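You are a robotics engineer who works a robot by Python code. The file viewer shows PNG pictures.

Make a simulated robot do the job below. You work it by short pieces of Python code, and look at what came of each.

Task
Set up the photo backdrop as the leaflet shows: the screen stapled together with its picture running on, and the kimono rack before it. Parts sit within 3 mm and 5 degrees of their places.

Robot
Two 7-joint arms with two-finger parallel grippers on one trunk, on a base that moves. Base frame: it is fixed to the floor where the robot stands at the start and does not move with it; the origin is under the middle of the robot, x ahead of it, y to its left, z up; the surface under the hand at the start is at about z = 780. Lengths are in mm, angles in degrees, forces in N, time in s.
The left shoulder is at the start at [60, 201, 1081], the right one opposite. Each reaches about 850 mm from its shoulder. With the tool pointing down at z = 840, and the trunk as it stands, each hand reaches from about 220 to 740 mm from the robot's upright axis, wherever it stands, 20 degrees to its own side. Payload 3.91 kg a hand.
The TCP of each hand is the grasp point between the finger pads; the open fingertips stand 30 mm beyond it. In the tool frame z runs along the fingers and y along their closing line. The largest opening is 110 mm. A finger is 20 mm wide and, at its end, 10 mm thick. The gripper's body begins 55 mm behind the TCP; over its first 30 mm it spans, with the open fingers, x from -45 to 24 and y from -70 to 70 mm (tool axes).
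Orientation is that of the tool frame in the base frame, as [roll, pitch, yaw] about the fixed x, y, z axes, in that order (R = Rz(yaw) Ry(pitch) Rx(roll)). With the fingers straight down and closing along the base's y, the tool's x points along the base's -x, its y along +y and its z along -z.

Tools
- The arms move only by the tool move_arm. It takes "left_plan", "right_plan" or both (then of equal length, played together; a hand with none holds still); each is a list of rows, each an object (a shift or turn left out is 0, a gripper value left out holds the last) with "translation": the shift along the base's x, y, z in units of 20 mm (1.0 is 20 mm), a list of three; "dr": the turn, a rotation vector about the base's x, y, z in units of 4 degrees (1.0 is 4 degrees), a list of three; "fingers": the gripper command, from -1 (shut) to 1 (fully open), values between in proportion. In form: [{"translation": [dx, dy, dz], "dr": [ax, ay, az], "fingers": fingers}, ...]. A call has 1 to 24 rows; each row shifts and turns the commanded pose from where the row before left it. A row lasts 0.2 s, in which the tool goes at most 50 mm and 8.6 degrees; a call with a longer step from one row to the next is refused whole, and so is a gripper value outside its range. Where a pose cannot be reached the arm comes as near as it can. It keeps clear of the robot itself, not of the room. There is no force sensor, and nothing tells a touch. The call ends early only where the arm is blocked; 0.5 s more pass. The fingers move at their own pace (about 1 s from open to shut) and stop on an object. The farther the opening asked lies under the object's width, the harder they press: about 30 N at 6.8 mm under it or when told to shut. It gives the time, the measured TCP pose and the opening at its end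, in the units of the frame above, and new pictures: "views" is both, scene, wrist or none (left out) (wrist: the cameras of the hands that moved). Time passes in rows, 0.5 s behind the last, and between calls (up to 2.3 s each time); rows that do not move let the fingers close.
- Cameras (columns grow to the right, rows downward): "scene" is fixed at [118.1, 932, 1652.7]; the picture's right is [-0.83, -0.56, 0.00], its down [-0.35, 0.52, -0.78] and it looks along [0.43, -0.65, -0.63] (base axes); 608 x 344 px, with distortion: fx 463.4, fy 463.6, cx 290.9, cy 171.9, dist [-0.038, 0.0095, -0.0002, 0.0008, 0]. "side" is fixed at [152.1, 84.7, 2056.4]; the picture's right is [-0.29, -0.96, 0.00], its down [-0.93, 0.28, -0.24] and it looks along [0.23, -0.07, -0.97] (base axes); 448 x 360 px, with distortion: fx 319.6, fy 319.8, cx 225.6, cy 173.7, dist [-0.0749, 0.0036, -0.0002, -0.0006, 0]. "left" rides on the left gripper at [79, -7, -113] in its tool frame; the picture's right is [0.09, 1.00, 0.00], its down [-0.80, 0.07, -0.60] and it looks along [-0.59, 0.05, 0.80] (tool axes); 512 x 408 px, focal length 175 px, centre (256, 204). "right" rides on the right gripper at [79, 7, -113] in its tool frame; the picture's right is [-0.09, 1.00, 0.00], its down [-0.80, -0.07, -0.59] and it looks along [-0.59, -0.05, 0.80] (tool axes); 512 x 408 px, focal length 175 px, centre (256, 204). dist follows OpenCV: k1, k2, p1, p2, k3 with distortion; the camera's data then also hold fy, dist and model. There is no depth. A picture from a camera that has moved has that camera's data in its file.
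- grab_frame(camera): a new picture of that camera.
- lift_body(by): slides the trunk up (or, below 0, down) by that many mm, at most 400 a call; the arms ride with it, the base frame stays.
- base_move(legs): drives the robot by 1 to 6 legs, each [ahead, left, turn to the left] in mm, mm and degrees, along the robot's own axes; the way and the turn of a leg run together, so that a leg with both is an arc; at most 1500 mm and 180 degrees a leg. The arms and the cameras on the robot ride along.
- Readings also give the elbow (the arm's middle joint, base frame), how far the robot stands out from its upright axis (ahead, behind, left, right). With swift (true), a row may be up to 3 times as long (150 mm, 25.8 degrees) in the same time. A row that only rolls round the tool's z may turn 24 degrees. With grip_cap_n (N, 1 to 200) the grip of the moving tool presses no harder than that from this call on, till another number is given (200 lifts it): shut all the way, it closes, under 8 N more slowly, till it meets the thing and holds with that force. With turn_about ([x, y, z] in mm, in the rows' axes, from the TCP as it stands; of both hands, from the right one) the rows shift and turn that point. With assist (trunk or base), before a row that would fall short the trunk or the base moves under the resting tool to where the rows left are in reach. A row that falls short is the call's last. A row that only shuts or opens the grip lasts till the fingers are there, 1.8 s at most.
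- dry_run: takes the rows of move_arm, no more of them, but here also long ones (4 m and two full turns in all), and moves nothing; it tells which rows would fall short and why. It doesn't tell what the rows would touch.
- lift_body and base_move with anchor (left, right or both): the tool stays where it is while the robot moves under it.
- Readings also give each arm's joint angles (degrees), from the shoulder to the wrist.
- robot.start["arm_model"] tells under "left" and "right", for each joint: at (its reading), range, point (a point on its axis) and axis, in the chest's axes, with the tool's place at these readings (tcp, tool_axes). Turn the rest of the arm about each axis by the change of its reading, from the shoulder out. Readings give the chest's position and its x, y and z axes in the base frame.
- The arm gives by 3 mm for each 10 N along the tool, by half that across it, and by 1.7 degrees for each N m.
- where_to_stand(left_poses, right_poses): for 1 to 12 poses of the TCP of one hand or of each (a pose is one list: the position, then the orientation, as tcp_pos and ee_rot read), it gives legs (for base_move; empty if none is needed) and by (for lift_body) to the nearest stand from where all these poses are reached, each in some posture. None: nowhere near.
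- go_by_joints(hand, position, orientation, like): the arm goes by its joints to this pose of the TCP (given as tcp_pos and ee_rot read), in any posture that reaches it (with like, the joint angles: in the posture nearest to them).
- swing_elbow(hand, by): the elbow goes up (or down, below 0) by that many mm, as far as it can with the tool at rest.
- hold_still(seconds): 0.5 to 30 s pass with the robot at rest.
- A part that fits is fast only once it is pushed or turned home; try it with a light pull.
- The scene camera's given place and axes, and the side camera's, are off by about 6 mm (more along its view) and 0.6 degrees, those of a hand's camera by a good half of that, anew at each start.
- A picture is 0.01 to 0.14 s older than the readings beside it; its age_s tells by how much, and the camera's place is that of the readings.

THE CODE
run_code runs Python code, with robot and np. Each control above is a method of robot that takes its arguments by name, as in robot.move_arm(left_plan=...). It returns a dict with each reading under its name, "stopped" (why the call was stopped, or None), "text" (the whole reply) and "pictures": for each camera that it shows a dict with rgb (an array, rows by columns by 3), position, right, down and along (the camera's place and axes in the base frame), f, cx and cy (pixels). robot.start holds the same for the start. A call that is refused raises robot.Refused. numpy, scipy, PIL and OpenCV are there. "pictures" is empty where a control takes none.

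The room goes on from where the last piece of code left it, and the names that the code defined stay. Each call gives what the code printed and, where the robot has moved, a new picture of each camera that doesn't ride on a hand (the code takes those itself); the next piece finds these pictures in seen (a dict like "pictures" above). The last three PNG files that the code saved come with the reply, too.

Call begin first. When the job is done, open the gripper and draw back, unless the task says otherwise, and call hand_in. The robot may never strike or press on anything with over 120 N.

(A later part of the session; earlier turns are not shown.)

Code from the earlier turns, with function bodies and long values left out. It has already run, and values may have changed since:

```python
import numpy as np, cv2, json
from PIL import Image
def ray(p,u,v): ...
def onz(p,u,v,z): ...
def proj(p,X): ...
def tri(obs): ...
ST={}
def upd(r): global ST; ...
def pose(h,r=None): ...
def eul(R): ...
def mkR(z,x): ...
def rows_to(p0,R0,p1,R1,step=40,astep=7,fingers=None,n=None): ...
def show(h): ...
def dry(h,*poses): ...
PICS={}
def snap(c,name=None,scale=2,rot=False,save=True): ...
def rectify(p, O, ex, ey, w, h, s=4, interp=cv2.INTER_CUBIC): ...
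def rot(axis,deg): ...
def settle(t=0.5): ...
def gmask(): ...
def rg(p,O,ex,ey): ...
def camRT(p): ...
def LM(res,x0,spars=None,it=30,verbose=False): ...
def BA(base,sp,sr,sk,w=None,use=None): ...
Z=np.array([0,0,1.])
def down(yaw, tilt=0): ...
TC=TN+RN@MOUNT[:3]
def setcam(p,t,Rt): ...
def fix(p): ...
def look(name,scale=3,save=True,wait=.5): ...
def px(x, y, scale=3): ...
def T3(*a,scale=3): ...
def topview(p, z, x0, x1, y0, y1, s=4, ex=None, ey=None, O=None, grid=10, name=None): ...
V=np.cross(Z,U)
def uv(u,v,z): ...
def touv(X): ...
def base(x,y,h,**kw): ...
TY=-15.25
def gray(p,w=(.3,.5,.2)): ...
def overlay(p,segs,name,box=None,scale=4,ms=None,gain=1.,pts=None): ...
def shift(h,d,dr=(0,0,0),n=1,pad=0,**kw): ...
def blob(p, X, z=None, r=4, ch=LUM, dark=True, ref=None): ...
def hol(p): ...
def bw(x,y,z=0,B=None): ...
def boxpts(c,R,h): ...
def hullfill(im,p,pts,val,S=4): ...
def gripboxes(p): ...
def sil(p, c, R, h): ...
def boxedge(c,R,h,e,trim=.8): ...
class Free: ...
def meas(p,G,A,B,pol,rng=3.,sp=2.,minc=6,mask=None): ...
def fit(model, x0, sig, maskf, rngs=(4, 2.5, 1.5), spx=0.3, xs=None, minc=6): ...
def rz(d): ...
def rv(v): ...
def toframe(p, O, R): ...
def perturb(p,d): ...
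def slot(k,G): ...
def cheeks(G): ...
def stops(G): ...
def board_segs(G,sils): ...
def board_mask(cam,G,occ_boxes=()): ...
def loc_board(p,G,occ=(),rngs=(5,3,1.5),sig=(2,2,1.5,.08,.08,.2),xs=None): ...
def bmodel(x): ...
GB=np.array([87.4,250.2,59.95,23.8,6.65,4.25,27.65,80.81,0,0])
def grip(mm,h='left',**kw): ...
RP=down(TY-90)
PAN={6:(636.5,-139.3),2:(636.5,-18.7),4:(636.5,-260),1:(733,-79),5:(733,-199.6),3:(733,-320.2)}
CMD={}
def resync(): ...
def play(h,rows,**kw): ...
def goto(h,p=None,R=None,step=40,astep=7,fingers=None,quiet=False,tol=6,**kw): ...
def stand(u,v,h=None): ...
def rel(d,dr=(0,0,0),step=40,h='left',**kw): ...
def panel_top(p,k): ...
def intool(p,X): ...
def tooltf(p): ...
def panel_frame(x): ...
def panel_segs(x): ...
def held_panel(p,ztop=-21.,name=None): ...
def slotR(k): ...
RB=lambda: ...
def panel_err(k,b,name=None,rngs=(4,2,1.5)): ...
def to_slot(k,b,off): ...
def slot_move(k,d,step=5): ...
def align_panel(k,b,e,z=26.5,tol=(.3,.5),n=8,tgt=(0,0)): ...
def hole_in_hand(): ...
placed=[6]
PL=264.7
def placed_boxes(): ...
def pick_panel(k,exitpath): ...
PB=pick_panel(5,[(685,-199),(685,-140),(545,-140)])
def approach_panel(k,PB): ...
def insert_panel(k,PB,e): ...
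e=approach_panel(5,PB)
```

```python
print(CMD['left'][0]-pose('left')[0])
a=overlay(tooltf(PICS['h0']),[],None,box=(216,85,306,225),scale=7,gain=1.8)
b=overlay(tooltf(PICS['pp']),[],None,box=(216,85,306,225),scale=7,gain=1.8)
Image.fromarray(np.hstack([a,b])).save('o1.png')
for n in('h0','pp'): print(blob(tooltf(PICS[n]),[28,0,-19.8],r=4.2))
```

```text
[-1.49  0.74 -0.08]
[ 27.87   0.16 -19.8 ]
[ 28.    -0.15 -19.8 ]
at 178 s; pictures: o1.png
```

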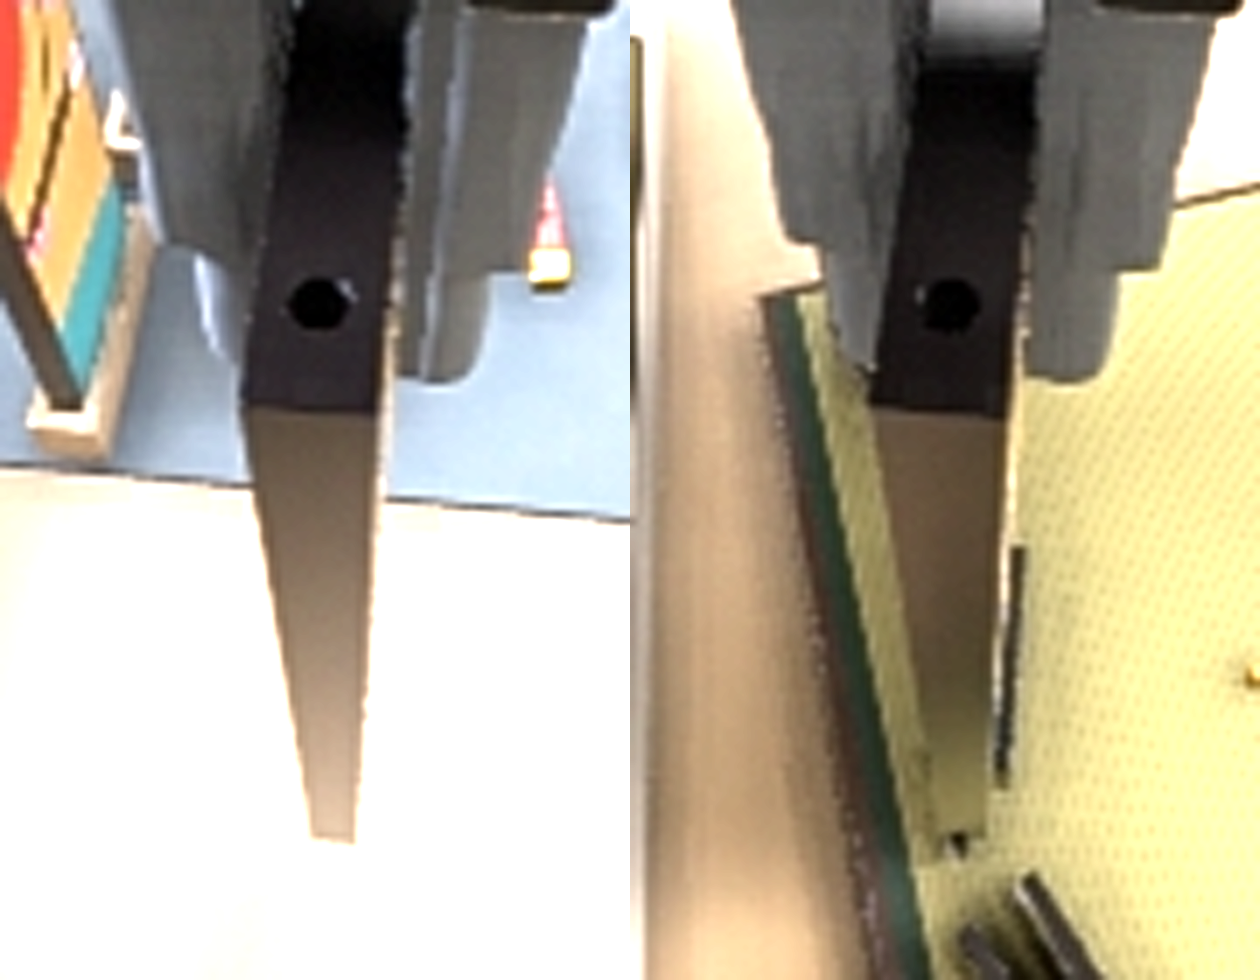

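```python
for dz in(-2,-2,-2):
    rel([0,0,dz],step=2,tol=10);e,er,q,inf=panel_err(5,PB,rngs=(3,1.5));print(CMD['left'][0]-pose('left')[0],blob(tooltf(PICS['pp']),[28,0,-19.8],r=4.2))
```

```text
foot (across,along,z) [-0.66  0.82 -5.93] rot [0.11 0.04 0.08] | corr [-0.39 -1.03  0.71 -0.    0.   -0.02] n 252 mad 0.04
[-0.19  0.84  0.12] [ 28.02  -0.14 -19.8 ]
foot (across,along,z) [-0.64  0.86 -6.86] rot [ 0.01 -0.06  0.05] | corr [-0.25 -0.01 -0.44  0.   -0.02  0.01] n 257 mad 0.05
[-0.69  0.84 -1.18] [ 28.    -0.16 -19.8 ]
foot (across,along,z) [-0.64  0.9  -6.96] rot [ 0.09 -0.03  0.08] | corr [-0.23 -0.02 -0.43  0.   -0.02  0.01] n 254 mad 0.04
[-0.69  1.14 -3.08] [ 27.94  -0.38 -19.8 ]
at 180 s; pictures: scene, side
```

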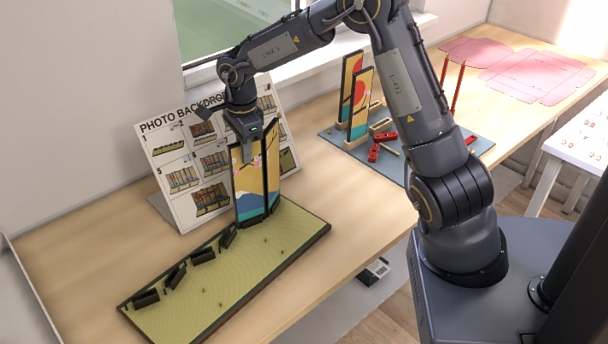

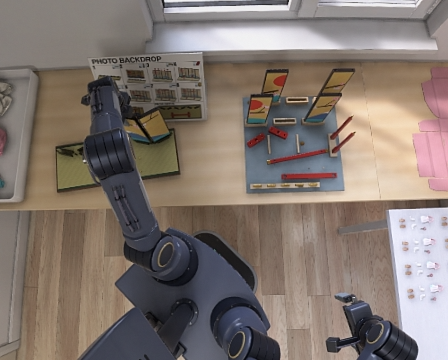

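```python
PL=257.8;PB[2]-=6.9;PB[0]+=.8
for dz in(-3,4,2,1.5):
    rel([0,0,dz],step=2,tol=10);e,er,q,inf=panel_err(5,PB,rngs=(3,1.5));print(CMD['left'][0]-pose('left')[0],blob(tooltf(PICS['pp']),[28,0,-19.8],r=4.2))
```

```text
foot (across,along,z) [-0.53  1.79 -0.26] rot [ 0.28 -0.13  0.02] | corr [-0.33 -1.42  0.41 -0.02 -0.03 -0.02] n 259 mad 0.05
[-0.79  0.44 -5.78] [ 27.88  -0.38 -19.8 ]
foot (across,along,z) [-0.54  1.77  0.1 ] rot [ 0.19 -0.07  0.01] | corr [ 0.28 -0.27  0.52 -0.    0.01 -0.05] n 262 mad 0.04
[-0.89  2.44 -1.48] [ 27.99  -0.16 -19.8 ]
foot (across,along,z) [-0.54  1.66  0.04] rot [-0.06 -0.12  0.07] | corr [ 0.13 -0.17 -0.31  0.02 -0.06  0.05] n 258 mad 0.04
[-0.79  0.44  0.42] [ 27.91  -0.38 -19.8 ]
foot (across,along,z) [-0.6   1.7   1.23] rot [-0.05 -0.18  0.07] | corr [-0.81 -0.49  0.12  0.03 -0.01  0.  ] n 253 mad 0.05
[-0.19  0.04  0.02] [ 27.98  -0.14 -19.8 ]
at 185 s; pictures: scene, side
```

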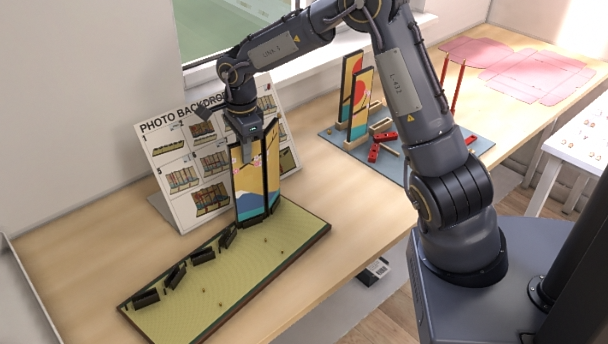

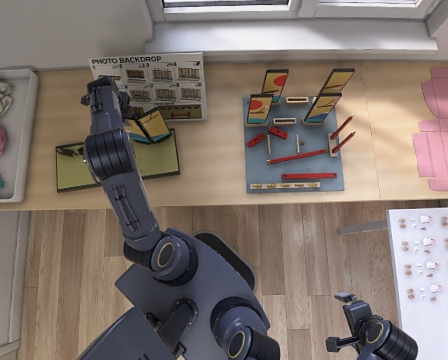

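```python
def top_err(k,q,h):
    t,R=q['T'];c,Rs=slot(k,GB);return Rs.T@(t+R@np.array(h)-c)-[0,30.2,0]
print('top',top_err(5,q,[27.98,-.3,-19.8]))
print(held_panel(PICS['h0'],-19.8))
slot_move(5,[.4,-1.0,0]);e,er,q,inf=panel_err(5,PB,rngs=(3,1.5));print('top',top_err(5,q,[27.98,-.3,-19.8]))
```

```text
top [ -1.4    1.85 259.01]
held: ytop -0.58 ybot -0.47 xbot -2.15 halfT 5.84 [(0, 0, 8, -0.01), (0, 1, 7, 0.01), (0, 2, 4, -0.12), (0, 3, 8, -0.04), (0, 4, 7, 0.04), (0, 5, 4, -0.06), (0, 6, 1, 0.02)]
[-0.58 -0.47 -2.15  5.84]
foot (across,along,z) [-0.64  1.67  0.99] rot [0.26 0.06 0.09] | corr [-0.75 -1.07  0.25  0.02 -0.02  0.01] n 252 mad 0.04
top [ -0.37   0.42 258.93]
at 186 s; pictures: scene, side
```

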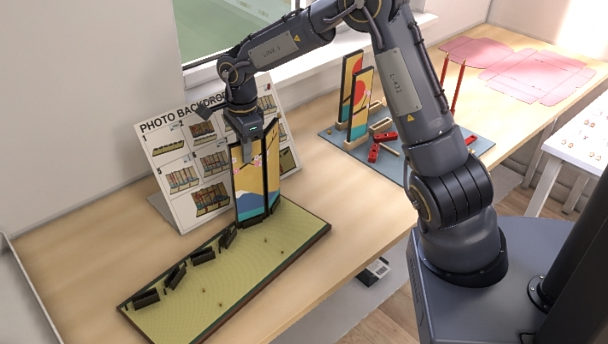

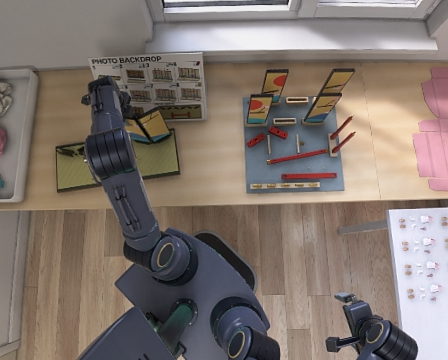

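```python
slot_move(5,[.4,0,3]);e,er,q,inf=panel_err(5,PB,rngs=(3,1.5));print('top',top_err(5,q,[27.98,-.3,-19.8]))
e,ok=align_panel(5,PB,e,z=3,tol=(.3,.4),n=6,tgt=(0,.4));q=None
e,er,q,inf=panel_err(5,PB,rngs=(3,1.5));print(ok,'top',top_err(5,q,[27.98,-.3,-19.8]))
```

```text
foot (across,along,z) [-0.69  1.26  4.29] rot [0.26 0.02 0.06] | corr [ 0.04 -1.21 -0.64  0.   -0.02  0.02] n 252 mad 0.04
top [ -0.6    0.01 262.23]
foot (across,along,z) [-0.38  0.68  3.02] rot [0.21 0.17 0.11] | corr [-0.83 -0.07 -0.22  0.06 -0.01  0.1 ] n 255 mad 0.05
foot (across,along,z) [-0.32  0.71  3.04] rot [0.21 0.16 0.11] | corr [-0.88 -0.07 -0.22  0.06 -0.02  0.1 ] n 252 mad 0.05
foot (across,along,z) [-0.31  0.71  3.05] rot [0.21 0.17 0.11] | corr [-0.81 -0.07 -0.18  0.06 -0.01  0.11] n 256 mad 0.04
foot (across,along,z) [0.31 0.6  2.96] rot [ 0.12 -0.    0.02] | corr [-0.48 -0.2   0.4   0.01 -0.01 -0.02] n 248 mad 0.04
foot (across,along,z) [0.32 0.56 2.92] rot [0.14 0.01 0.02] | corr [-0.51 -0.24  0.37  0.01 -0.01 -0.02] n 245 mad 0.04
foot (across,along,z) [0.32 0.57 2.88] rot [0.14 0.02 0.01] | corr [-0.49 -0.26  0.34  0.02 -0.01 -0.03] n 243 mad 0.04
foot (across,along,z) [0.33 0.56 2.91] rot [0.13 0.01 0.02] | corr [-0.51 -0.21  0.36  0.01 -0.01 -0.02] n 245 mad 0.04
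False top [  0.39  -0.1  260.79]
at 193 s; pictures: scene, side
```

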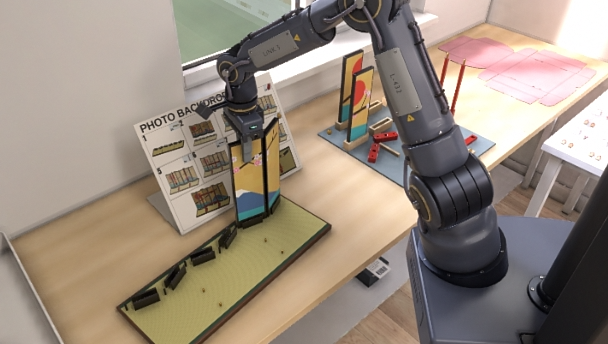

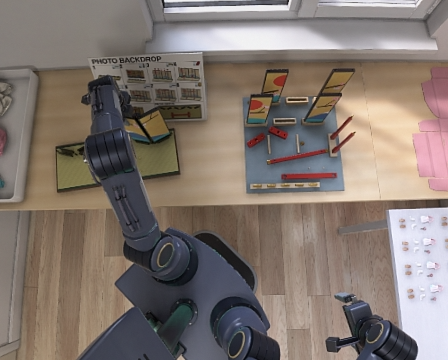

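```python
slot_move(5,[.4,0,-4.2],step=2);e,er,q,inf=panel_err(5,PB,rngs=(3,1.5))
grip(40);placed.append(5);rel([0,0,80],step=25)
ZT=258.
def hole_nom(k,s_):
    c,Rs=slot(k,GB);return c+Rs[:,1]*30.2*s_+Z*ZT   # s_=+1 left hole
def survey_tops(ks,name=None):
    p=look('tt',save=False);q,inf=loc_board(p,GB,placed_boxes());out={}
    print('corr',inf['x'],inf['n'],round(inf['mad'],2))
    for k in ks:
        for s_ in(1,-1):
            n=hole_nom(k,s_);uv_=proj(q,n)[0]
            if not(8<uv_[0]<504 and 8<uv_[1]<205): continue
            h=blob(q,n,r=4.2)
            if h is None: continue
            out[k,s_]=h;print(k,s_,slot(k,GB)[1].T@(h-n))
    if name: overlay(q,inf['segs'],name,scale=3,gain=1.3,pts=list(out.values()))
    return out,q
goto('left',bw(100,-161,305),down(-8,0),fingers=1)
out,q=survey_tops([5,6],'o1')
print(np.linalg.norm(out[5,-1]-out[6,1]),np.linalg.norm(out[5,-1]-out[5,1]),np.linalg.norm(out[6,-1]-out[6,1]))
```

```text
foot (across,along,z) [ 0.43  0.21 -0.09] rot [ 0.2  -0.07  0.05] | corr [-0.24 -0.7   0.55  0.01 -0.03 -0.01] n 248 mad 0.05
gap 39.6
left [ 700.9  240.4 1101.1] [179.9  -0.3 172. ] gap 109.8 J [  6  33 -70  75  24  73 -18] t 200.3
corr [-1.41 -0.14  0.07  0.04 -0.1  -0.09] 402 0.1
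5 1 [-0.32 -0.19  0.  ]
5 -1 [ 0.04 -0.5   0.  ]
6 1 [-0.54  0.01  0.  ]
6 -1 [-0.28 -0.22  0.  ]
23.747328756603686 60.70939582992656 60.626729645788835
at 201 s; pictures: scene, side, o1.png
```

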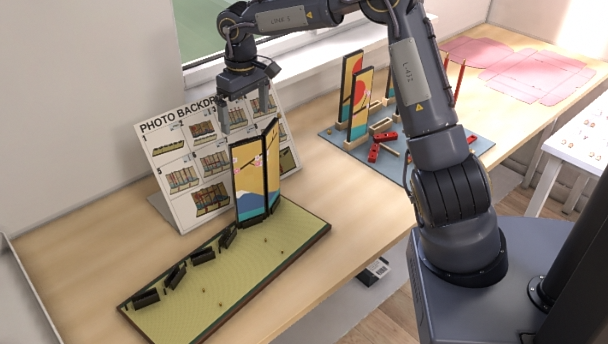

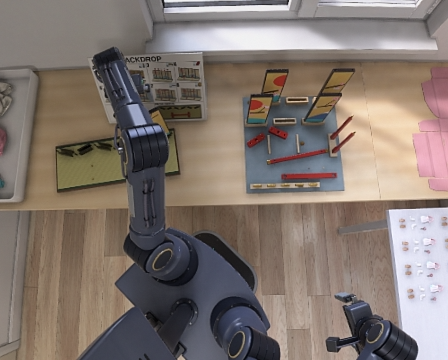

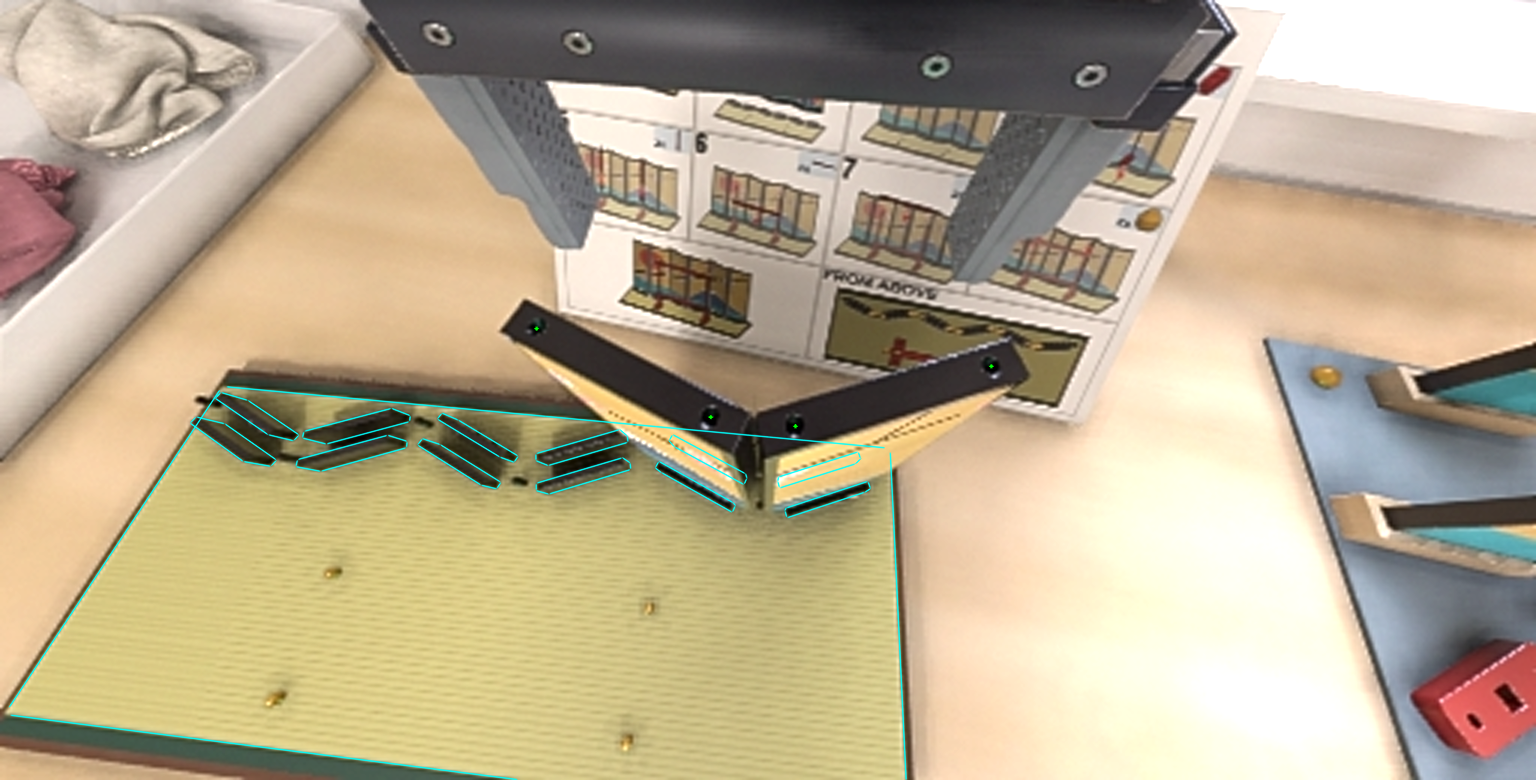

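```python
def slipcheck(PB):
    z=PB[2]-PL
    h0=blob(tooltf(PICS['h0']),[29.5,0,z],r=4.5);h1=blob(tooltf(PICS['pp']),[h0[0]+1,0,z],r=4.8)
    dz=(TC[0]-h0[0])/(TC[0]-h1[0])*(z-TC[2])-(z-TC[2]);print('slip check',h0,h1,'dz %.1f'%dz);return dz
def insert_panel(k,PB,e):
    assert abs(slipcheck(PB))<1.2
    e,ok=align_panel(k,PB,e,tol=(.33,.5),n=10,tgt=(0,.2))
    assert ok
    slot_move(k,[0,0,20.5-e[2]],step=2.5);e,er,q,inf=panel_err(k,PB,rngs=(3,1.5))
    assert e[2]<22,'caught on the cheeks'
    slot_move(k,[-.5*e[0],0,-9],step=3);e,er,q,inf=panel_err(k,PB,rngs=(3,1.5));assert e[2]<13.5
    e,ok=align_panel(k,PB,e,z=3.5,tol=(.4,.45),n=6,tgt=(0,.3));assert e[2]<5
    rel([0,0,-e[2]-3.5],step=2,tol=9);e,er,q,inf=panel_err(k,PB,rngs=(3,1.5));print(CMD['left'][0]-pose('left')[0])
    assert abs(e[2])<1.8
    rel([0,0,2.5],step=2,tol=9)
    grip(40);placed.append(k);rel([0,0,80],step=25)
def to_parts():
    t=touv(pose('left')[0]);x0,y0,_=ST['robot x, y, heading'];vr=np.array([x0,y0,0])@V
    goto('left',uv(500,vr+150,1135),RP,fingers=40/55-1,quiet=True)
    stand(15,-140,-45)
to_parts()
PB=pick_panel(4,[(590,-225),(545,-140)]);print(PB)
stand(-50,290,-45)
e=approach_panel(4,PB);slipcheck(PB)
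```

```text
stand [  10.02 -139.06] -45.0 tcp [ 563.22   11.4  1133.  ]
panel 4 [ 637.09 -258.83 1046.  ] sep 60.2 yaw -105.1 tcp [ 635.36 -263.63 1092.02] [179.9   -0.11  74.78]
near hole [ 26.99   0.12 -18.53]
Traceback (most recent call last):
  File "code43", line 23, in <module>
    PB=pick_panel(4,[(590,-225),(545,-140)]);print(PB)
  File "code34", line 15, in pick_panel
    assert abs(h[0]-30.2)<2.5 and abs(h[1])<2.5
           ^^^^^^^^^^^^^^^^^^^^^^^^^^^^^^^^^^^^
AssertionError
at 212 s; pictures: scene, side
```

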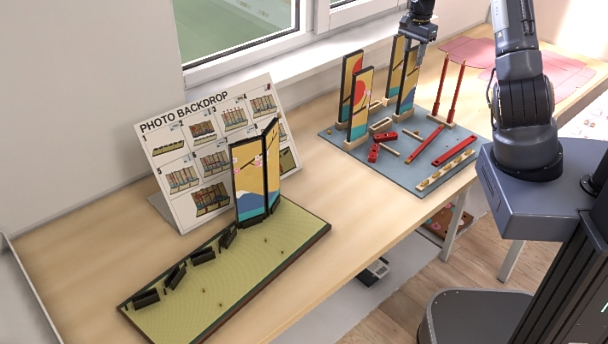

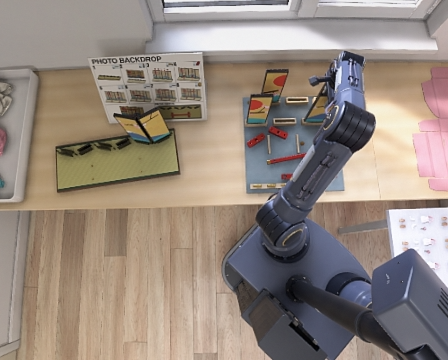

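```python
def pick_panel(k,exitpath,resume=False):
    if not resume:
        goto('left',uv(*PAN[k],1095),RP,fingers=40/55-1,quiet=True);p=look('g0',save=False)
        m,yaw=panel_top(p,k)
        assert np.linalg.norm((m-uv(*PAN[k],1046)))<4 and abs(yaw-(TY-90))<1.5
        d=m-p['T'][0];d[2]=1025.5-p['T'][0][2]
        rel([d[0],d[1],0]);rel([0,0,d[2]],step=20)
    else: m=uv(*PAN[k],1046)
    for i in range(4):
        p=look('g1',save=False);h=intool(p,blob(p,m+V*30.2,r=4.5));print('near hole',h)
        assert abs(h[0]-30.2)<6 and abs(h[1])<4
        if abs(h[1])<.9 and abs(h[0]-30.2)<1.3: break
        rel(p['T'][1]@[h[0]-30.2,h[1],0]*.8)
    grip(0);assert 10.5<ST['left_finger_gap']<12.5
    rel([0,0,35],step=10);rel([0,0,40],step=25)
    for u_,v_ in exitpath+[(530,110)]: goto('left',uv(u_,v_,1101),RP,step=25,quiet=True)
    p=look('h0',save=False);hx=held_panel(p,h[2],'held');print('hole',blob(tooltf(p),h,r=4.5))
    return np.array([hx[2],hx[1],h[2]+PL])
PB=pick_panel(4,[(590,-225),(545,-140)],resume=True);print(PB)
stand(-50,290,-45)
e=approach_panel(4,PB);slipcheck(PB)
```

```text
near hole [ 26.67   0.2  -17.86]
near hole [ 29.44   0.84 -18.45]
gap 11.7
held: ytop -0.37 ybot -0.38 xbot -1.04 halfT 5.93 [(0, 0, 8, -0.0), (0, 1, 7, -0.02), (0, 2, 4, -0.22), (0, 3, 8, -0.02), (0, 4, 7, 0.0), (0, 5, 4, -0.06), (0, 6, 2, 0.03)]
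hole [ 29.68  -0.38 -18.45]
[ -1.04  -0.38 239.35]
stand [-52.32 290.46] -44.6 tcp [ 465.7   538.09 1101.3 ]
foot (across,along,z) [ 1.51  7.77 32.7 ] rot [-0.03  0.21  0.07] | corr [ 0.09  0.66  0.24 -0.07 -0.01  0.  ] n 275 mad 0.11
slip check [ 29.68  -0.38 -18.45] [ 29.71  -0.69 -18.45] dz 0.1
at 229 s; pictures: scene, side, held.png, o1.png
```

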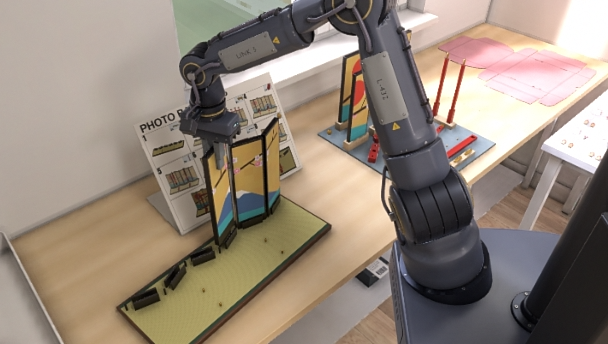

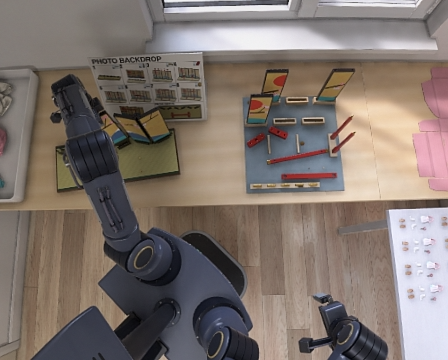

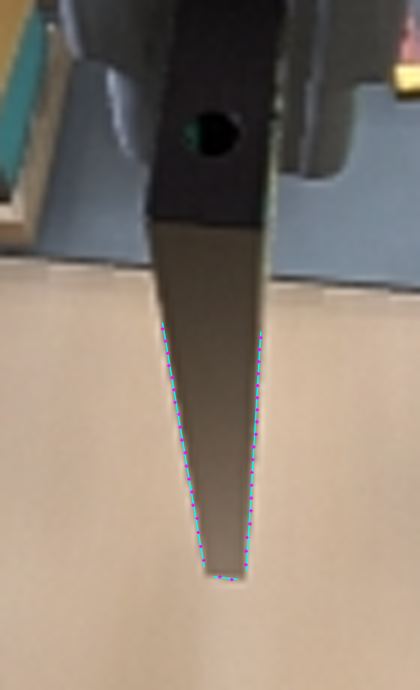

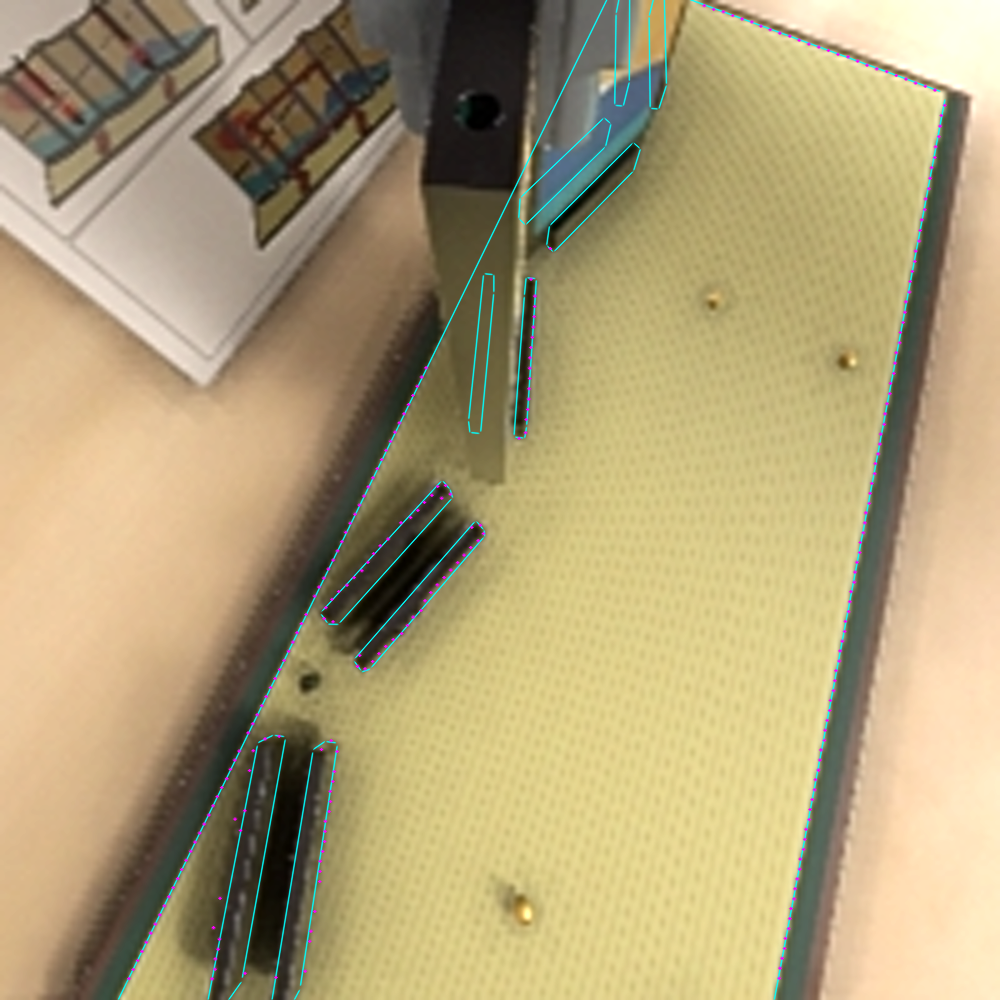

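```python
insert_panel(4,PB,e)
goto('left',bw(100,-90,305),down(-8,0),fingers=1,quiet=True)
out,q=survey_tops([4,5,6],'o1');print(np.linalg.norm(out[4,-1]-out[5,1]))
to_parts()
PB=pick_panel(3,[(690,-280),(620,-200),(545,-140)]);print(PB)
stand(-50,350,-45)
e=approach_panel(3,PB);slipcheck(PB)
```

```text
slip check [ 29.68  -0.38 -18.45] [ 29.71  -0.69 -18.45] dz 0.1
foot (across,along,z) [ 0.25 -0.57 27.87] rot [0.03 0.14 0.07] | corr [-0.89  0.35  0.51 -0.16 -0.01  0.04] n 256 mad 0.11
foot (across,along,z) [-0.25 -0.82 26.77] rot [0.01 0.19 0.07] | corr [ 0.67  0.23 -0.1  -0.08 -0.01 -0.04] n 257 mad 0.11
foot (across,along,z) [-0.19  0.36 26.65] rot [0.02 0.21 0.06] | corr [ 0.34  0.36  0.61 -0.12 -0.02  0.07] n 258 mad 0.12
foot (across,along,z) [-0.22  0.41 20.05] rot [0.04 0.24 0.06] | corr [-0.41  0.92  0.66 -0.1  -0.02  0.01] n 259 mad 0.10
foot (across,along,z) [-0.45  0.21 10.78] rot [-0.01  0.14  0.05] | corr [ 0.36  0.27  0.3  -0.13  0.    0.01] n 262 mad 0.11
foot (across,along,z) [0.14 0.27 3.81] rot [-0.06  0.23  0.06] | corr [-0.96 -0.    0.69 -0.12  0.02 -0.01] n 266 mad 0.11
foot (across,along,z) [0.31 0.32 1.2 ] rot [0.01 0.21 0.07] | corr [ 0.55  0.32  0.97 -0.12 -0.03  0.02] n 273 mad 0.11
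[-1.25 -0.57 -4.61]
gap 39.8
corr [-0.62  0.97  0.92 -0.03 -0.04 -0.16] 229 0.08
4 1 [0.2  2.05 0.  ]
4 -1 [0.37 1.71 0.  ]
5 1 [ 0.18 -1.1   0.  ]
5 -1 [ 0.22 -0.68  0.  ]
6 1 [-0.24 -0.31  0.  ]
6 -1 [ 0.02 -0.7   0.  ]
26.884949876760107
stand [  10.83 -143.19] -45.4 tcp [ 568.33    7.09 1134.4 ]
panel 3 [ 731.76 -319.3  1046.  ] sep 60.79 yaw -105.06 tcp [ 729.62 -319.42 1095.3 ] [179.92  -0.06  74.63]
near hole [ 30.62  -0.84 -20.02]
gap 11.6
held: ytop -0.06 ybot -0.68 xbot 1.07 halfT 6.08 [(0, 0, 8, 0.06), (0, 1, 7, -0.05), (0, 2, 4, -0.34), (0, 3, 8, 0.08), (0, 4, 8, -0.05), (0, 5, 4, -0.14), (0, 6, 2, 0.06)]
hole [ 34.24  -0.68 -20.02]
[  1.07  -0.68 237.78]
stand [-48.86 353.08] -45.5 tcp [ 466.29  603.24 1101.4 ]
foot (across,along,z) [-1.18  5.01 33.36] rot [-0.09 -0.09 -0.01] | corr [-1.11 -0.94 -0.05  0.04 -0.03 -0.12] n 250 mad 0.05
slip check [ 34.23  -0.67 -20.02] [ 34.68  -0.72 -20.02] dz 0.9
at 274 s; pictures: scene, side, held.png, o1.png
```

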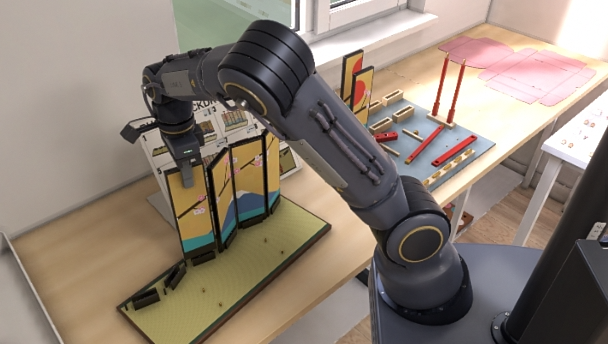

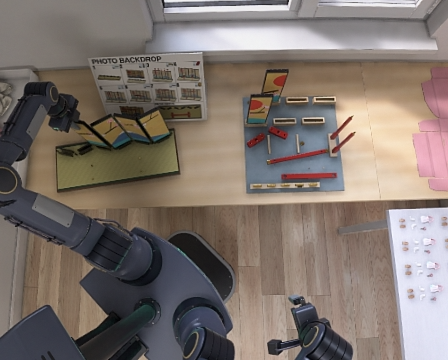

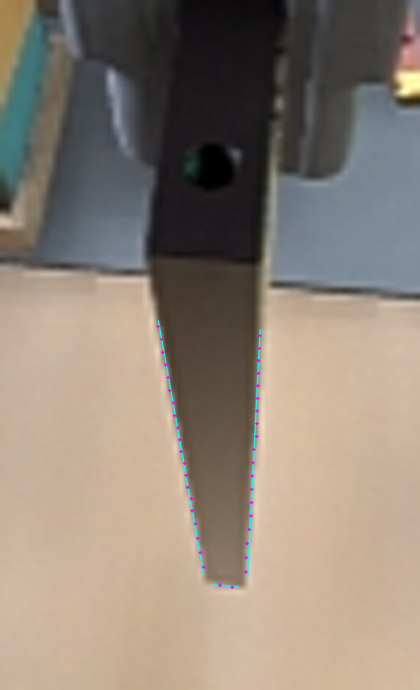

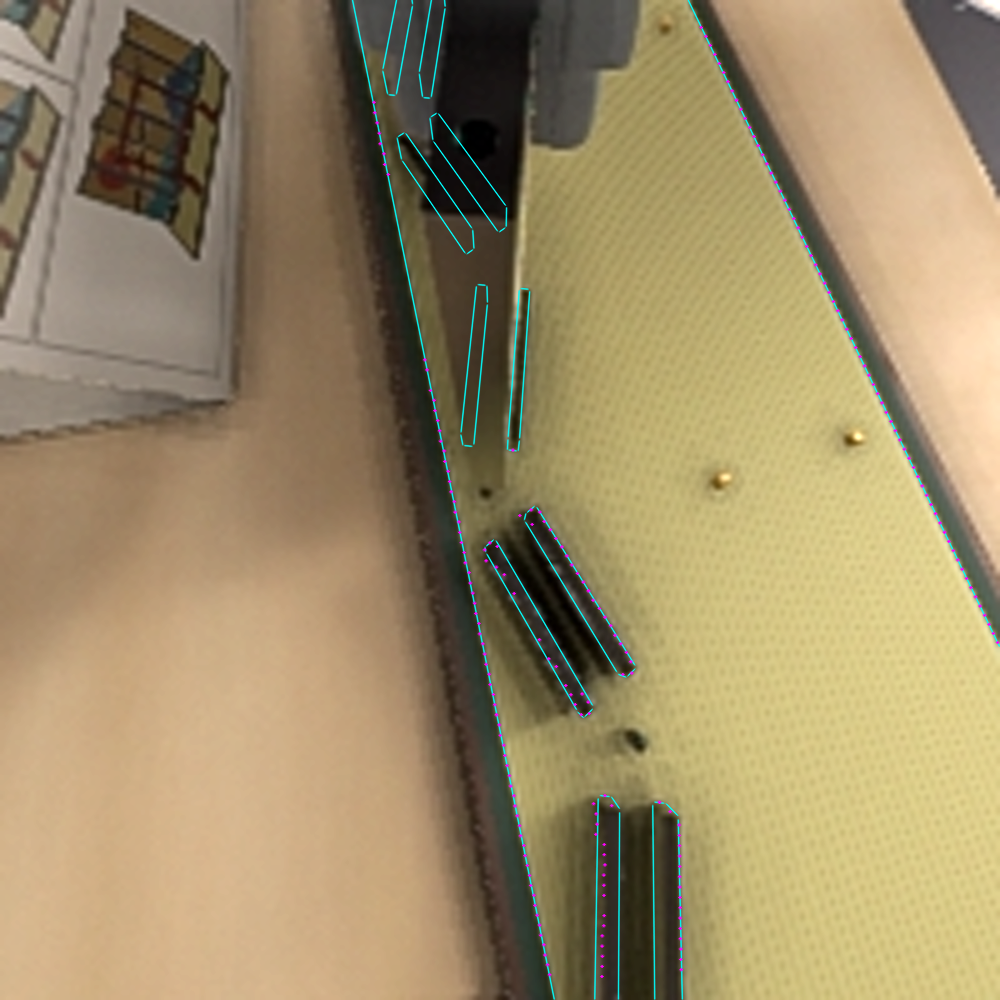

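```python
rel([0,0,4])
def slipz(x0,x1,z): return (TC[0]-x0)/(TC[0]-x1)*(z-TC[2])+TC[2]
zt=slipz(30.62,34.24,-20.02);hx=held_panel(PICS['h0'],zt);print(zt)
PB=np.array([hx[2],hx[1],zt+.7+PL])
e,er,q,inf=panel_err(3,PB)
insert_panel(3,PB,e)
goto('left',bw(100,-40,305),down(-8,0),fingers=1,quiet=True)
out,q=survey_tops([3,4,5,6],'o1');print(np.linalg.norm(out[4,-1]-out[5,1]),np.linalg.norm(out[3,-1]-out[4,1]))
```

```text
held: ytop -0.10 ybot -0.49 xbot 0.26 halfT 6.12 [(0, 0, 7, 0.08), (0, 1, 7, -0.02), (0, 2, 4, -0.28), (0, 3, 7, 0.08), (0, 4, 7, -0.01), (0, 5, 4, -0.16), (0, 6, 2, 0.06)]
-12.579549093581988
foot (across,along,z) [-0.92  5.2  29.08] rot [-0.05 -0.08 -0.04] | corr [-0.93 -0.68  0.24  0.06  0.01 -0.05] n 248 mad 0.06
slip check [ 30.27  -0.12 -11.88] [ 30.32   0.09 -11.88] dz 0.1
foot (across,along,z) [ 0.35 -0.83 26.27] rot [-0.06 -0.07 -0.04] | corr [-0.9  -0.73  0.23  0.02 -0.01 -0.04] n 255 mad 0.05
foot (across,along,z) [-0.64  0.62 26.24] rot [-0.11 -0.07 -0.01] | corr [-1.05 -0.1  -0.96  0.05 -0.04 -0.01] n 253 mad 0.06
foot (across,along,z) [-0.19 -0.27 26.18] rot [-0.07 -0.06 -0.04] | corr [-0.43 -0.42  0.04  0.04 -0.01  0.03] n 254 mad 0.05
foot (across,along,z) [ 0.45 -0.55 21.31] rot [-0.03 -0.07 -0.03] | corr [-0.5  -1.03 -0.63  0.   -0.03 -0.05] n 260 mad 0.05
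foot (across,along,z) [-0.11 -0.15 12.13] rot [-0.11 -0.08 -0.03] | corr [-1.09  0.21  0.86  0.05 -0.02  0.05] n 262 mad 0.05
foot (across,along,z) [0.18 0.32 3.96] rot [-0.22 -0.01 -0.04] | corr [-0.49 -1.18  1.28  0.01 -0.01 -0.06] n 268 mad 0.04
foot (across,along,z) [ 0.24  0.41 -1.28] rot [-0.02  0.14 -0.04] | corr [-0.85 -0.91  0.29  0.05 -0.03 -0.03] n 264 mad 0.04
[-0.2   0.23 -2.66]
gap 39.7
corr [-0.85 -0.22 -0.05  0.09 -0.04 -0.08] 242 0.09
3 1 [-0.36  1.27  0.  ]
3 -1 [-0.33  0.73  0.  ]
4 1 [-0.22  0.39  0.  ]
4 -1 [-0.84 -0.12  0.  ]
5 1 [ 0.17 -1.82  0.  ]
5 -1 [ 0.05 -2.06  0.  ]
6 1 [-0.81 -1.19  0.  ]
6 -1 [-0.83 -1.32  0.  ]
25.426158046579214 24.56668483104593
at 291 s; pictures: scene, side, o1.png
```

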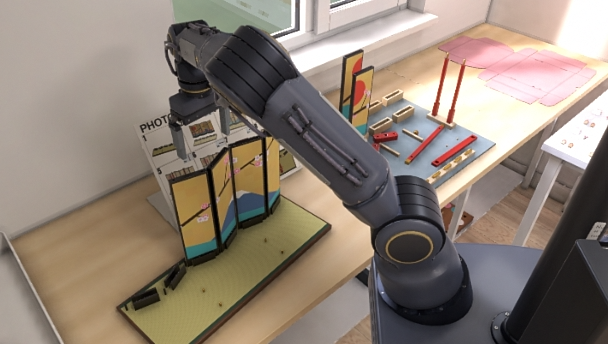

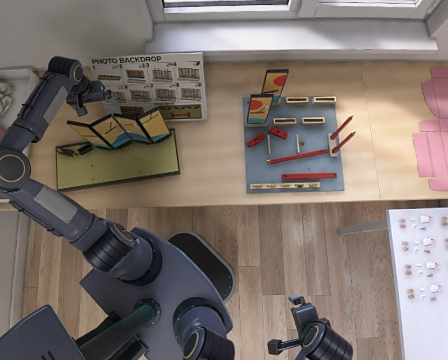

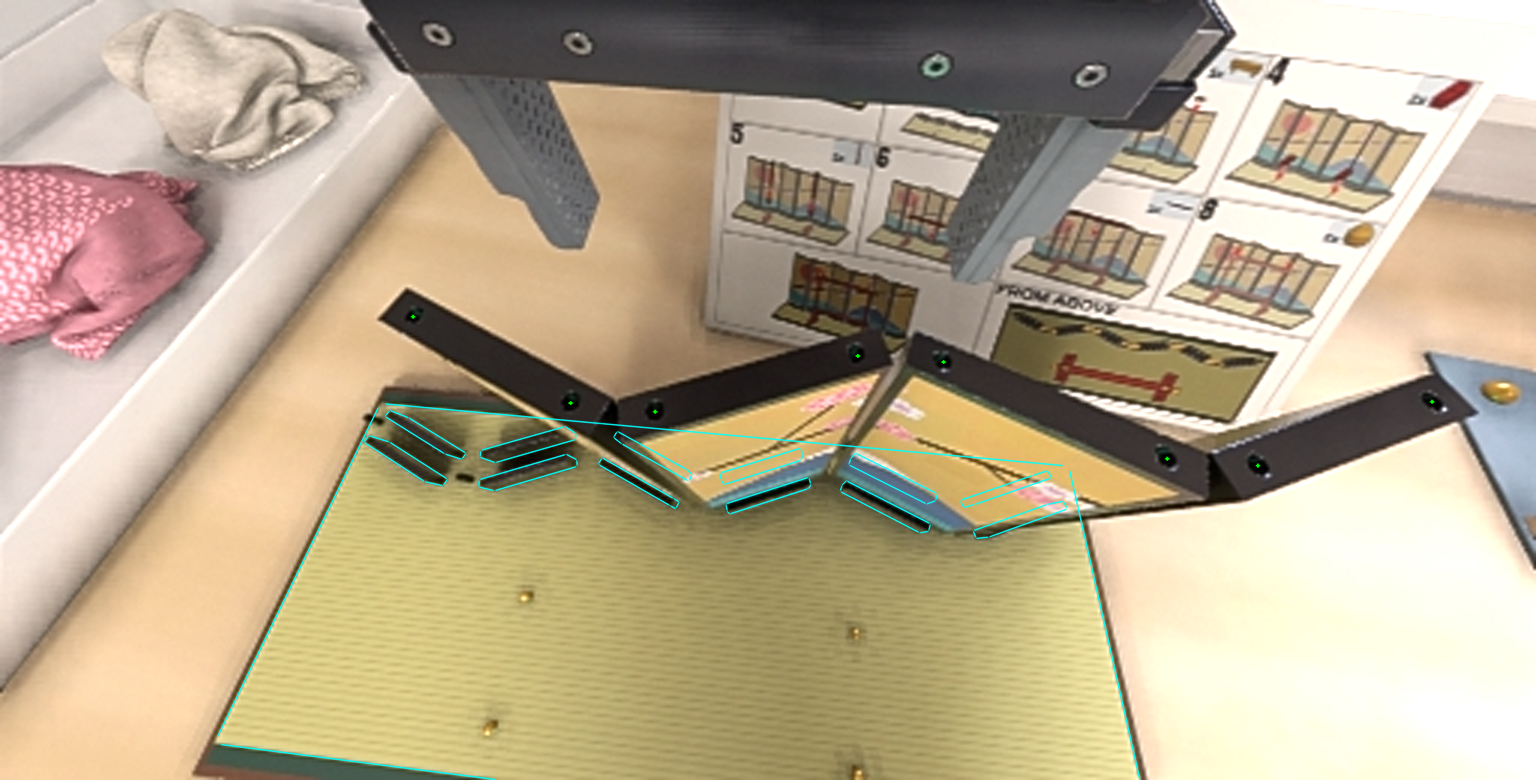

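```python
def pick_panel(k,exitpath):
    goto('left',uv(*PAN[k],1095),RP,fingers=40/55-1,quiet=True);p=look('g0',save=False)
    m,yaw=panel_top(p,k)
    assert np.linalg.norm((m-uv(*PAN[k],1046)))<4 and abs(yaw-(TY-90))<1.5
    d=m-p['T'][0];d[2]=1024-p['T'][0][2]
    rel([d[0],d[1],0]);rel([0,0,d[2]],step=20)
    for i in range(4):
        p=look('g1',save=False);h=intool(p,blob(p,m+V*30.2,r=4.5));print('near hole',h)
        assert abs(h[0]-30.2)<6 and abs(h[1])<4
        if abs(h[1])<.9 and abs(h[0]-30.2)<1.3: break
        rel(p['T'][1]@[h[0]-30.2,h[1],0]*.8)
    grip(0);assert 10.5<ST['left_finger_gap']<12.5
    rel([0,0,35],step=10);rel([0,0,45],step=20)
    for u_,v_ in exitpath+[(530,110)]: goto('left',uv(u_,v_,1106),RP,step=20,quiet=True)
    p=look('h0',save=False);h1=blob(tooltf(p),h+[1,0,0],r=5);zt=slipz(h[0],h1[0],h[2]);print('hole',h1,'ztop',zt)
    hx=held_panel(p,zt,'held')
    return np.array([hx[2],hx[1],zt+PL])
def approach_panel(k,PB):
    goto('left',*to_slot(k,PB,(-70,25,65)),step=25,quiet=True)
    goto('left',*to_slot(k,PB,(0,15,55)),step=20,quiet=True)
    e,er,q,inf=panel_err(k,PB);dz=slipcheck(PB)
    if abs(dz)>.7:
        zt=PB[2]-PL+dz;print('slipped');PB[2]+=dz;PICS['h0']=PICS['pp']
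    goto('left',*to_slot(k,PB,(0,6,33)),step=15,quiet=True)
    e,er,q,inf=panel_err(k,PB,'o1')
    assert inf['mad']<.2 and abs(e[0])<5 and abs(e[1]-6)<5
    if np.abs(er).max()>.3:
        c,Rs=slot(k,GB);dr=-RB()@Rs@er;p_,R_=CMD['left'];R2=rv(dr)@R_
        goto('left',p_+R_@PB-R2@PB,R2,quiet=True);e,er,q,inf=panel_err(k,PB)
    return e
to_parts()
PB=pick_panel(2,[(560,0)]);print(PB)
stand(-70,430,-45)
e=approach_panel(2,PB);slipcheck(PB)
```

```text
stand [  26.54 -134.66] -44.6 tcp [ 573.3    18.91 1135.3 ]
panel 2 [ 637.59  -19.3  1046.  ] sep 60.34 yaw -105.15 tcp [ 637.49  -18.32 1092.88] [-179.97    0.11   74.81]
near hole [ 28.62   1.37 -20.26]
near hole [ 29.9   -0.09 -20.23]
gap 11.5
hole [ 29.5    0.18 -20.23] ztop -20.976610437980383
held: ytop -0.41 ybot -0.37 xbot 0.58 halfT 6.01 [(0, 0, 8, 0.04), (0, 1, 7, 0.04), (0, 2, 4, -0.22), (0, 3, 8, 0.03), (0, 4, 8, -0.0), (0, 5, 4, -0.09), (0, 6, 2, 0.04)]
[  0.58  -0.37 236.82]
stand [-75.37 425.25] -44.5 tcp [ 426.78  675.18 1107.5 ]
foot (across,along,z) [-0.95 14.34 54.35] rot [-0.02  0.18 -0.21] | corr [-0.51  0.04  0.24  0.   -0.01  0.05] n 225 mad 0.08
slip check [ 29.9    0.12 -20.98] [ 30.99  -0.78 -20.98] dz 2.1
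slipped
foot (across,along,z) [-2.75  5.88 32.63] rot [ 0.01  0.13 -0.23] | corr [-0.49  0.18 -0.4  -0.   -0.01 -0.05] n 234 mad 0.07
slip check [ 29.9   -0.64 -18.9 ] [ 29.91  -0.7  -18.9 ] dz 0.0
at 317 s; pictures: scene, side, held.png, o1.png
```

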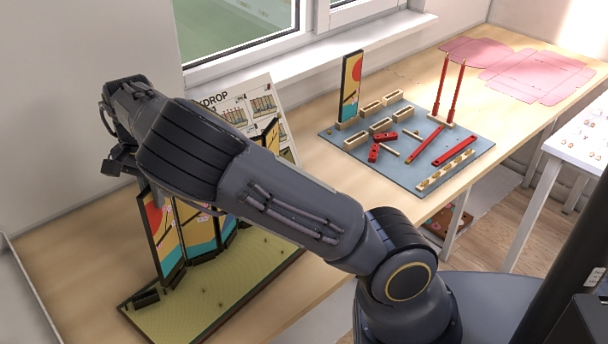

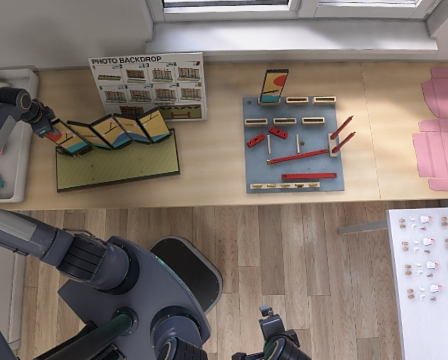

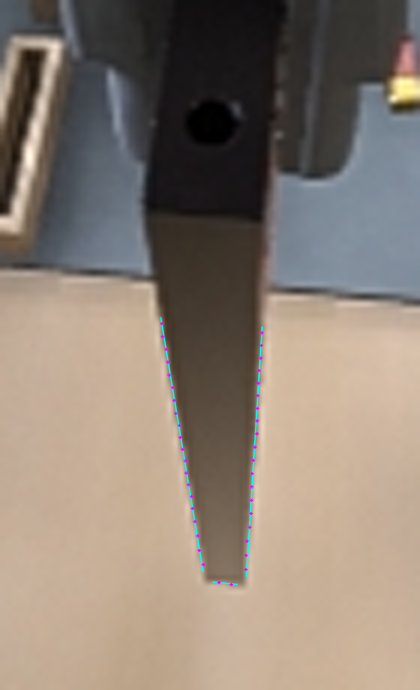

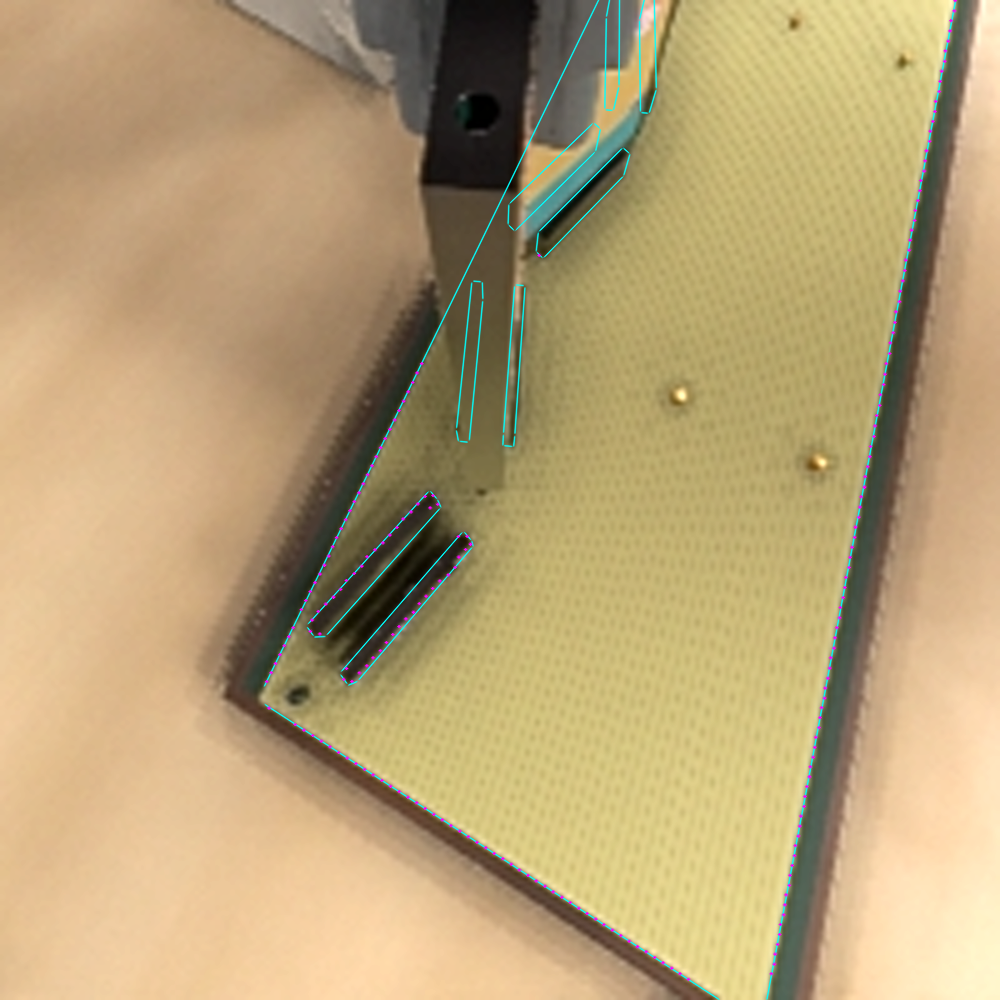

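```python
print(ST['left_elbow'],ST['left_joint angles'])
insert_panel(2,PB,e)
to_parts();print(ST['left_elbow'],ST['left_joint angles'])
PB=pick_panel(1,[(690,-60),(560,0)]);print(PB)
stand(-70,540,-45)
e=approach_panel(1,PB);slipcheck(PB);print(ST['left_elbow'],ST['left_joint angles'])
```

```text
[428.3, 658.5, 1356.9] [-68.4, -29.6, -105.8, 85.7, -44.8, 74.3, -52.8]
slip check [ 29.9   -0.64 -18.9 ] [ 29.91  -0.7  -18.9 ] dz 0.0
foot (across,along,z) [ 1.25 -0.04 26.05] rot [ 0.04  0.15 -0.23] | corr [-0.54  0.01  0.69 -0.04 -0.01  0.  ] n 244 mad 0.09
foot (across,along,z) [-0.12 -0.7  27.1 ] rot [ 0.01  0.2  -0.22] | corr [-0.77 -0.24  0.28 -0.03 -0.03 -0.08] n 231 mad 0.08
foot (across,along,z) [ 0.53  0.   25.96] rot [-0.04  0.23 -0.21] | corr [-0.17  0.25 -0.71 -0.   -0.03  0.  ] n 238 mad 0.08
foot (across,along,z) [ 0.08  0.33 27.1 ] rot [-0.03  0.15 -0.22] | corr [-0.14  0.23 -0.03  0.01 -0.01 -0.06] n 233 mad 0.08
foot (across,along,z) [-0.44  0.63 20.81] rot [ 0.    0.07 -0.22] | corr [-0.43 -0.08 -0.59  0.   -0.02  0.02] n 233 mad 0.08
foot (across,along,z) [-0.24 -0.08 12.38] rot [-0.15  0.13 -0.23] | corr [-1.5  -0.26 -0.11 -0.02 -0.02 -0.08] n 236 mad 0.07
foot (across,along,z) [-0.26 -0.03  2.41] rot [-0.33  0.08 -0.22] | corr [-0.9  -0.44 -1.    0.02 -0.02 -0.03] n 234 mad 0.09
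foot (across,along,z) [-0.27 -0.02  2.44] rot [-0.33  0.08 -0.22] | corr [-0.94 -0.43 -0.97  0.01 -0.03 -0.03] n 234 mad 0.09
foot (across,along,z) [-0.05 -0.02  4.03] rot [-0.33  0.3  -0.21] | corr [ 0.35 -0.27 -1.36 -0.01 -0.05  0.02] n 236 mad 0.09
foot (across,along,z) [0.1  0.07 1.36] rot [-0.27  0.12 -0.21] | corr [ 0.36 -0.67 -0.21 -0.02 -0.01 -0.05] n 239 mad 0.08
[ 0.91  1.48 -4.22]
gap 39.7
stand [   8.02 -129.45] -45.0 tcp [ 584.47   12.53 1134.9 ]
[336.0, 54.8, 1401.4] [-66.8, -19.3, -90.2, 94.0, -38.1, 78.9, -65.0]
panel 1 [ 732.07  -78.52 1046.  ] sep 60.24 yaw -105.45 tcp [ 732.8   -79.67 1095.08] [179.77  -0.    74.92]
near hole [ 30.37  -0.08 -21.09]
gap 11.6
hole [ 30.08   0.15 -21.09] ztop -21.64289428089252
held: ytop -0.25 ybot -0.46 xbot 0.68 halfT 6.10 [(0, 0, 8, 0.05), (0, 1, 7, 0.05), (0, 2, 4, -0.24), (0, 3, 8, 0.08), (0, 4, 8, -0.05), (0, 5, 4, -0.1), (0, 6, 2, 0.06)]
[  0.68  -0.46 236.16]
stand [-64.37 525.98] -45.2 tcp [ 454.26  763.   1104.3 ]
foot (across,along,z) [-1.01 13.87 54.86] rot [-0.19 -0.    0.17] | corr [-0.3  -0.75 -0.78 -0.   -0.   -0.05] n 74 mad 0.04
slip check [ 30.37   0.1  -21.64] [ 31.07  -0.22 -21.64] dz 1.3
slipped
foot (across,along,z) [-1.45  4.27 32.53] rot [-0.18 -0.01  0.14] | corr [ 0.13 -1.23 -0.1  -0.   -0.    0.01] n 111 mad 0.04
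slip check [ 29.86  -0.04 -20.31] [ 30.53  -0.15 -20.31] dz 1.3
[452.4, 771.9, 1341.5] [-62.1, -34.0, -94.1, 90.6, -51.4, 77.1, -85.6]
at 358 s; pictures: scene, side, held.png, o1.png
```

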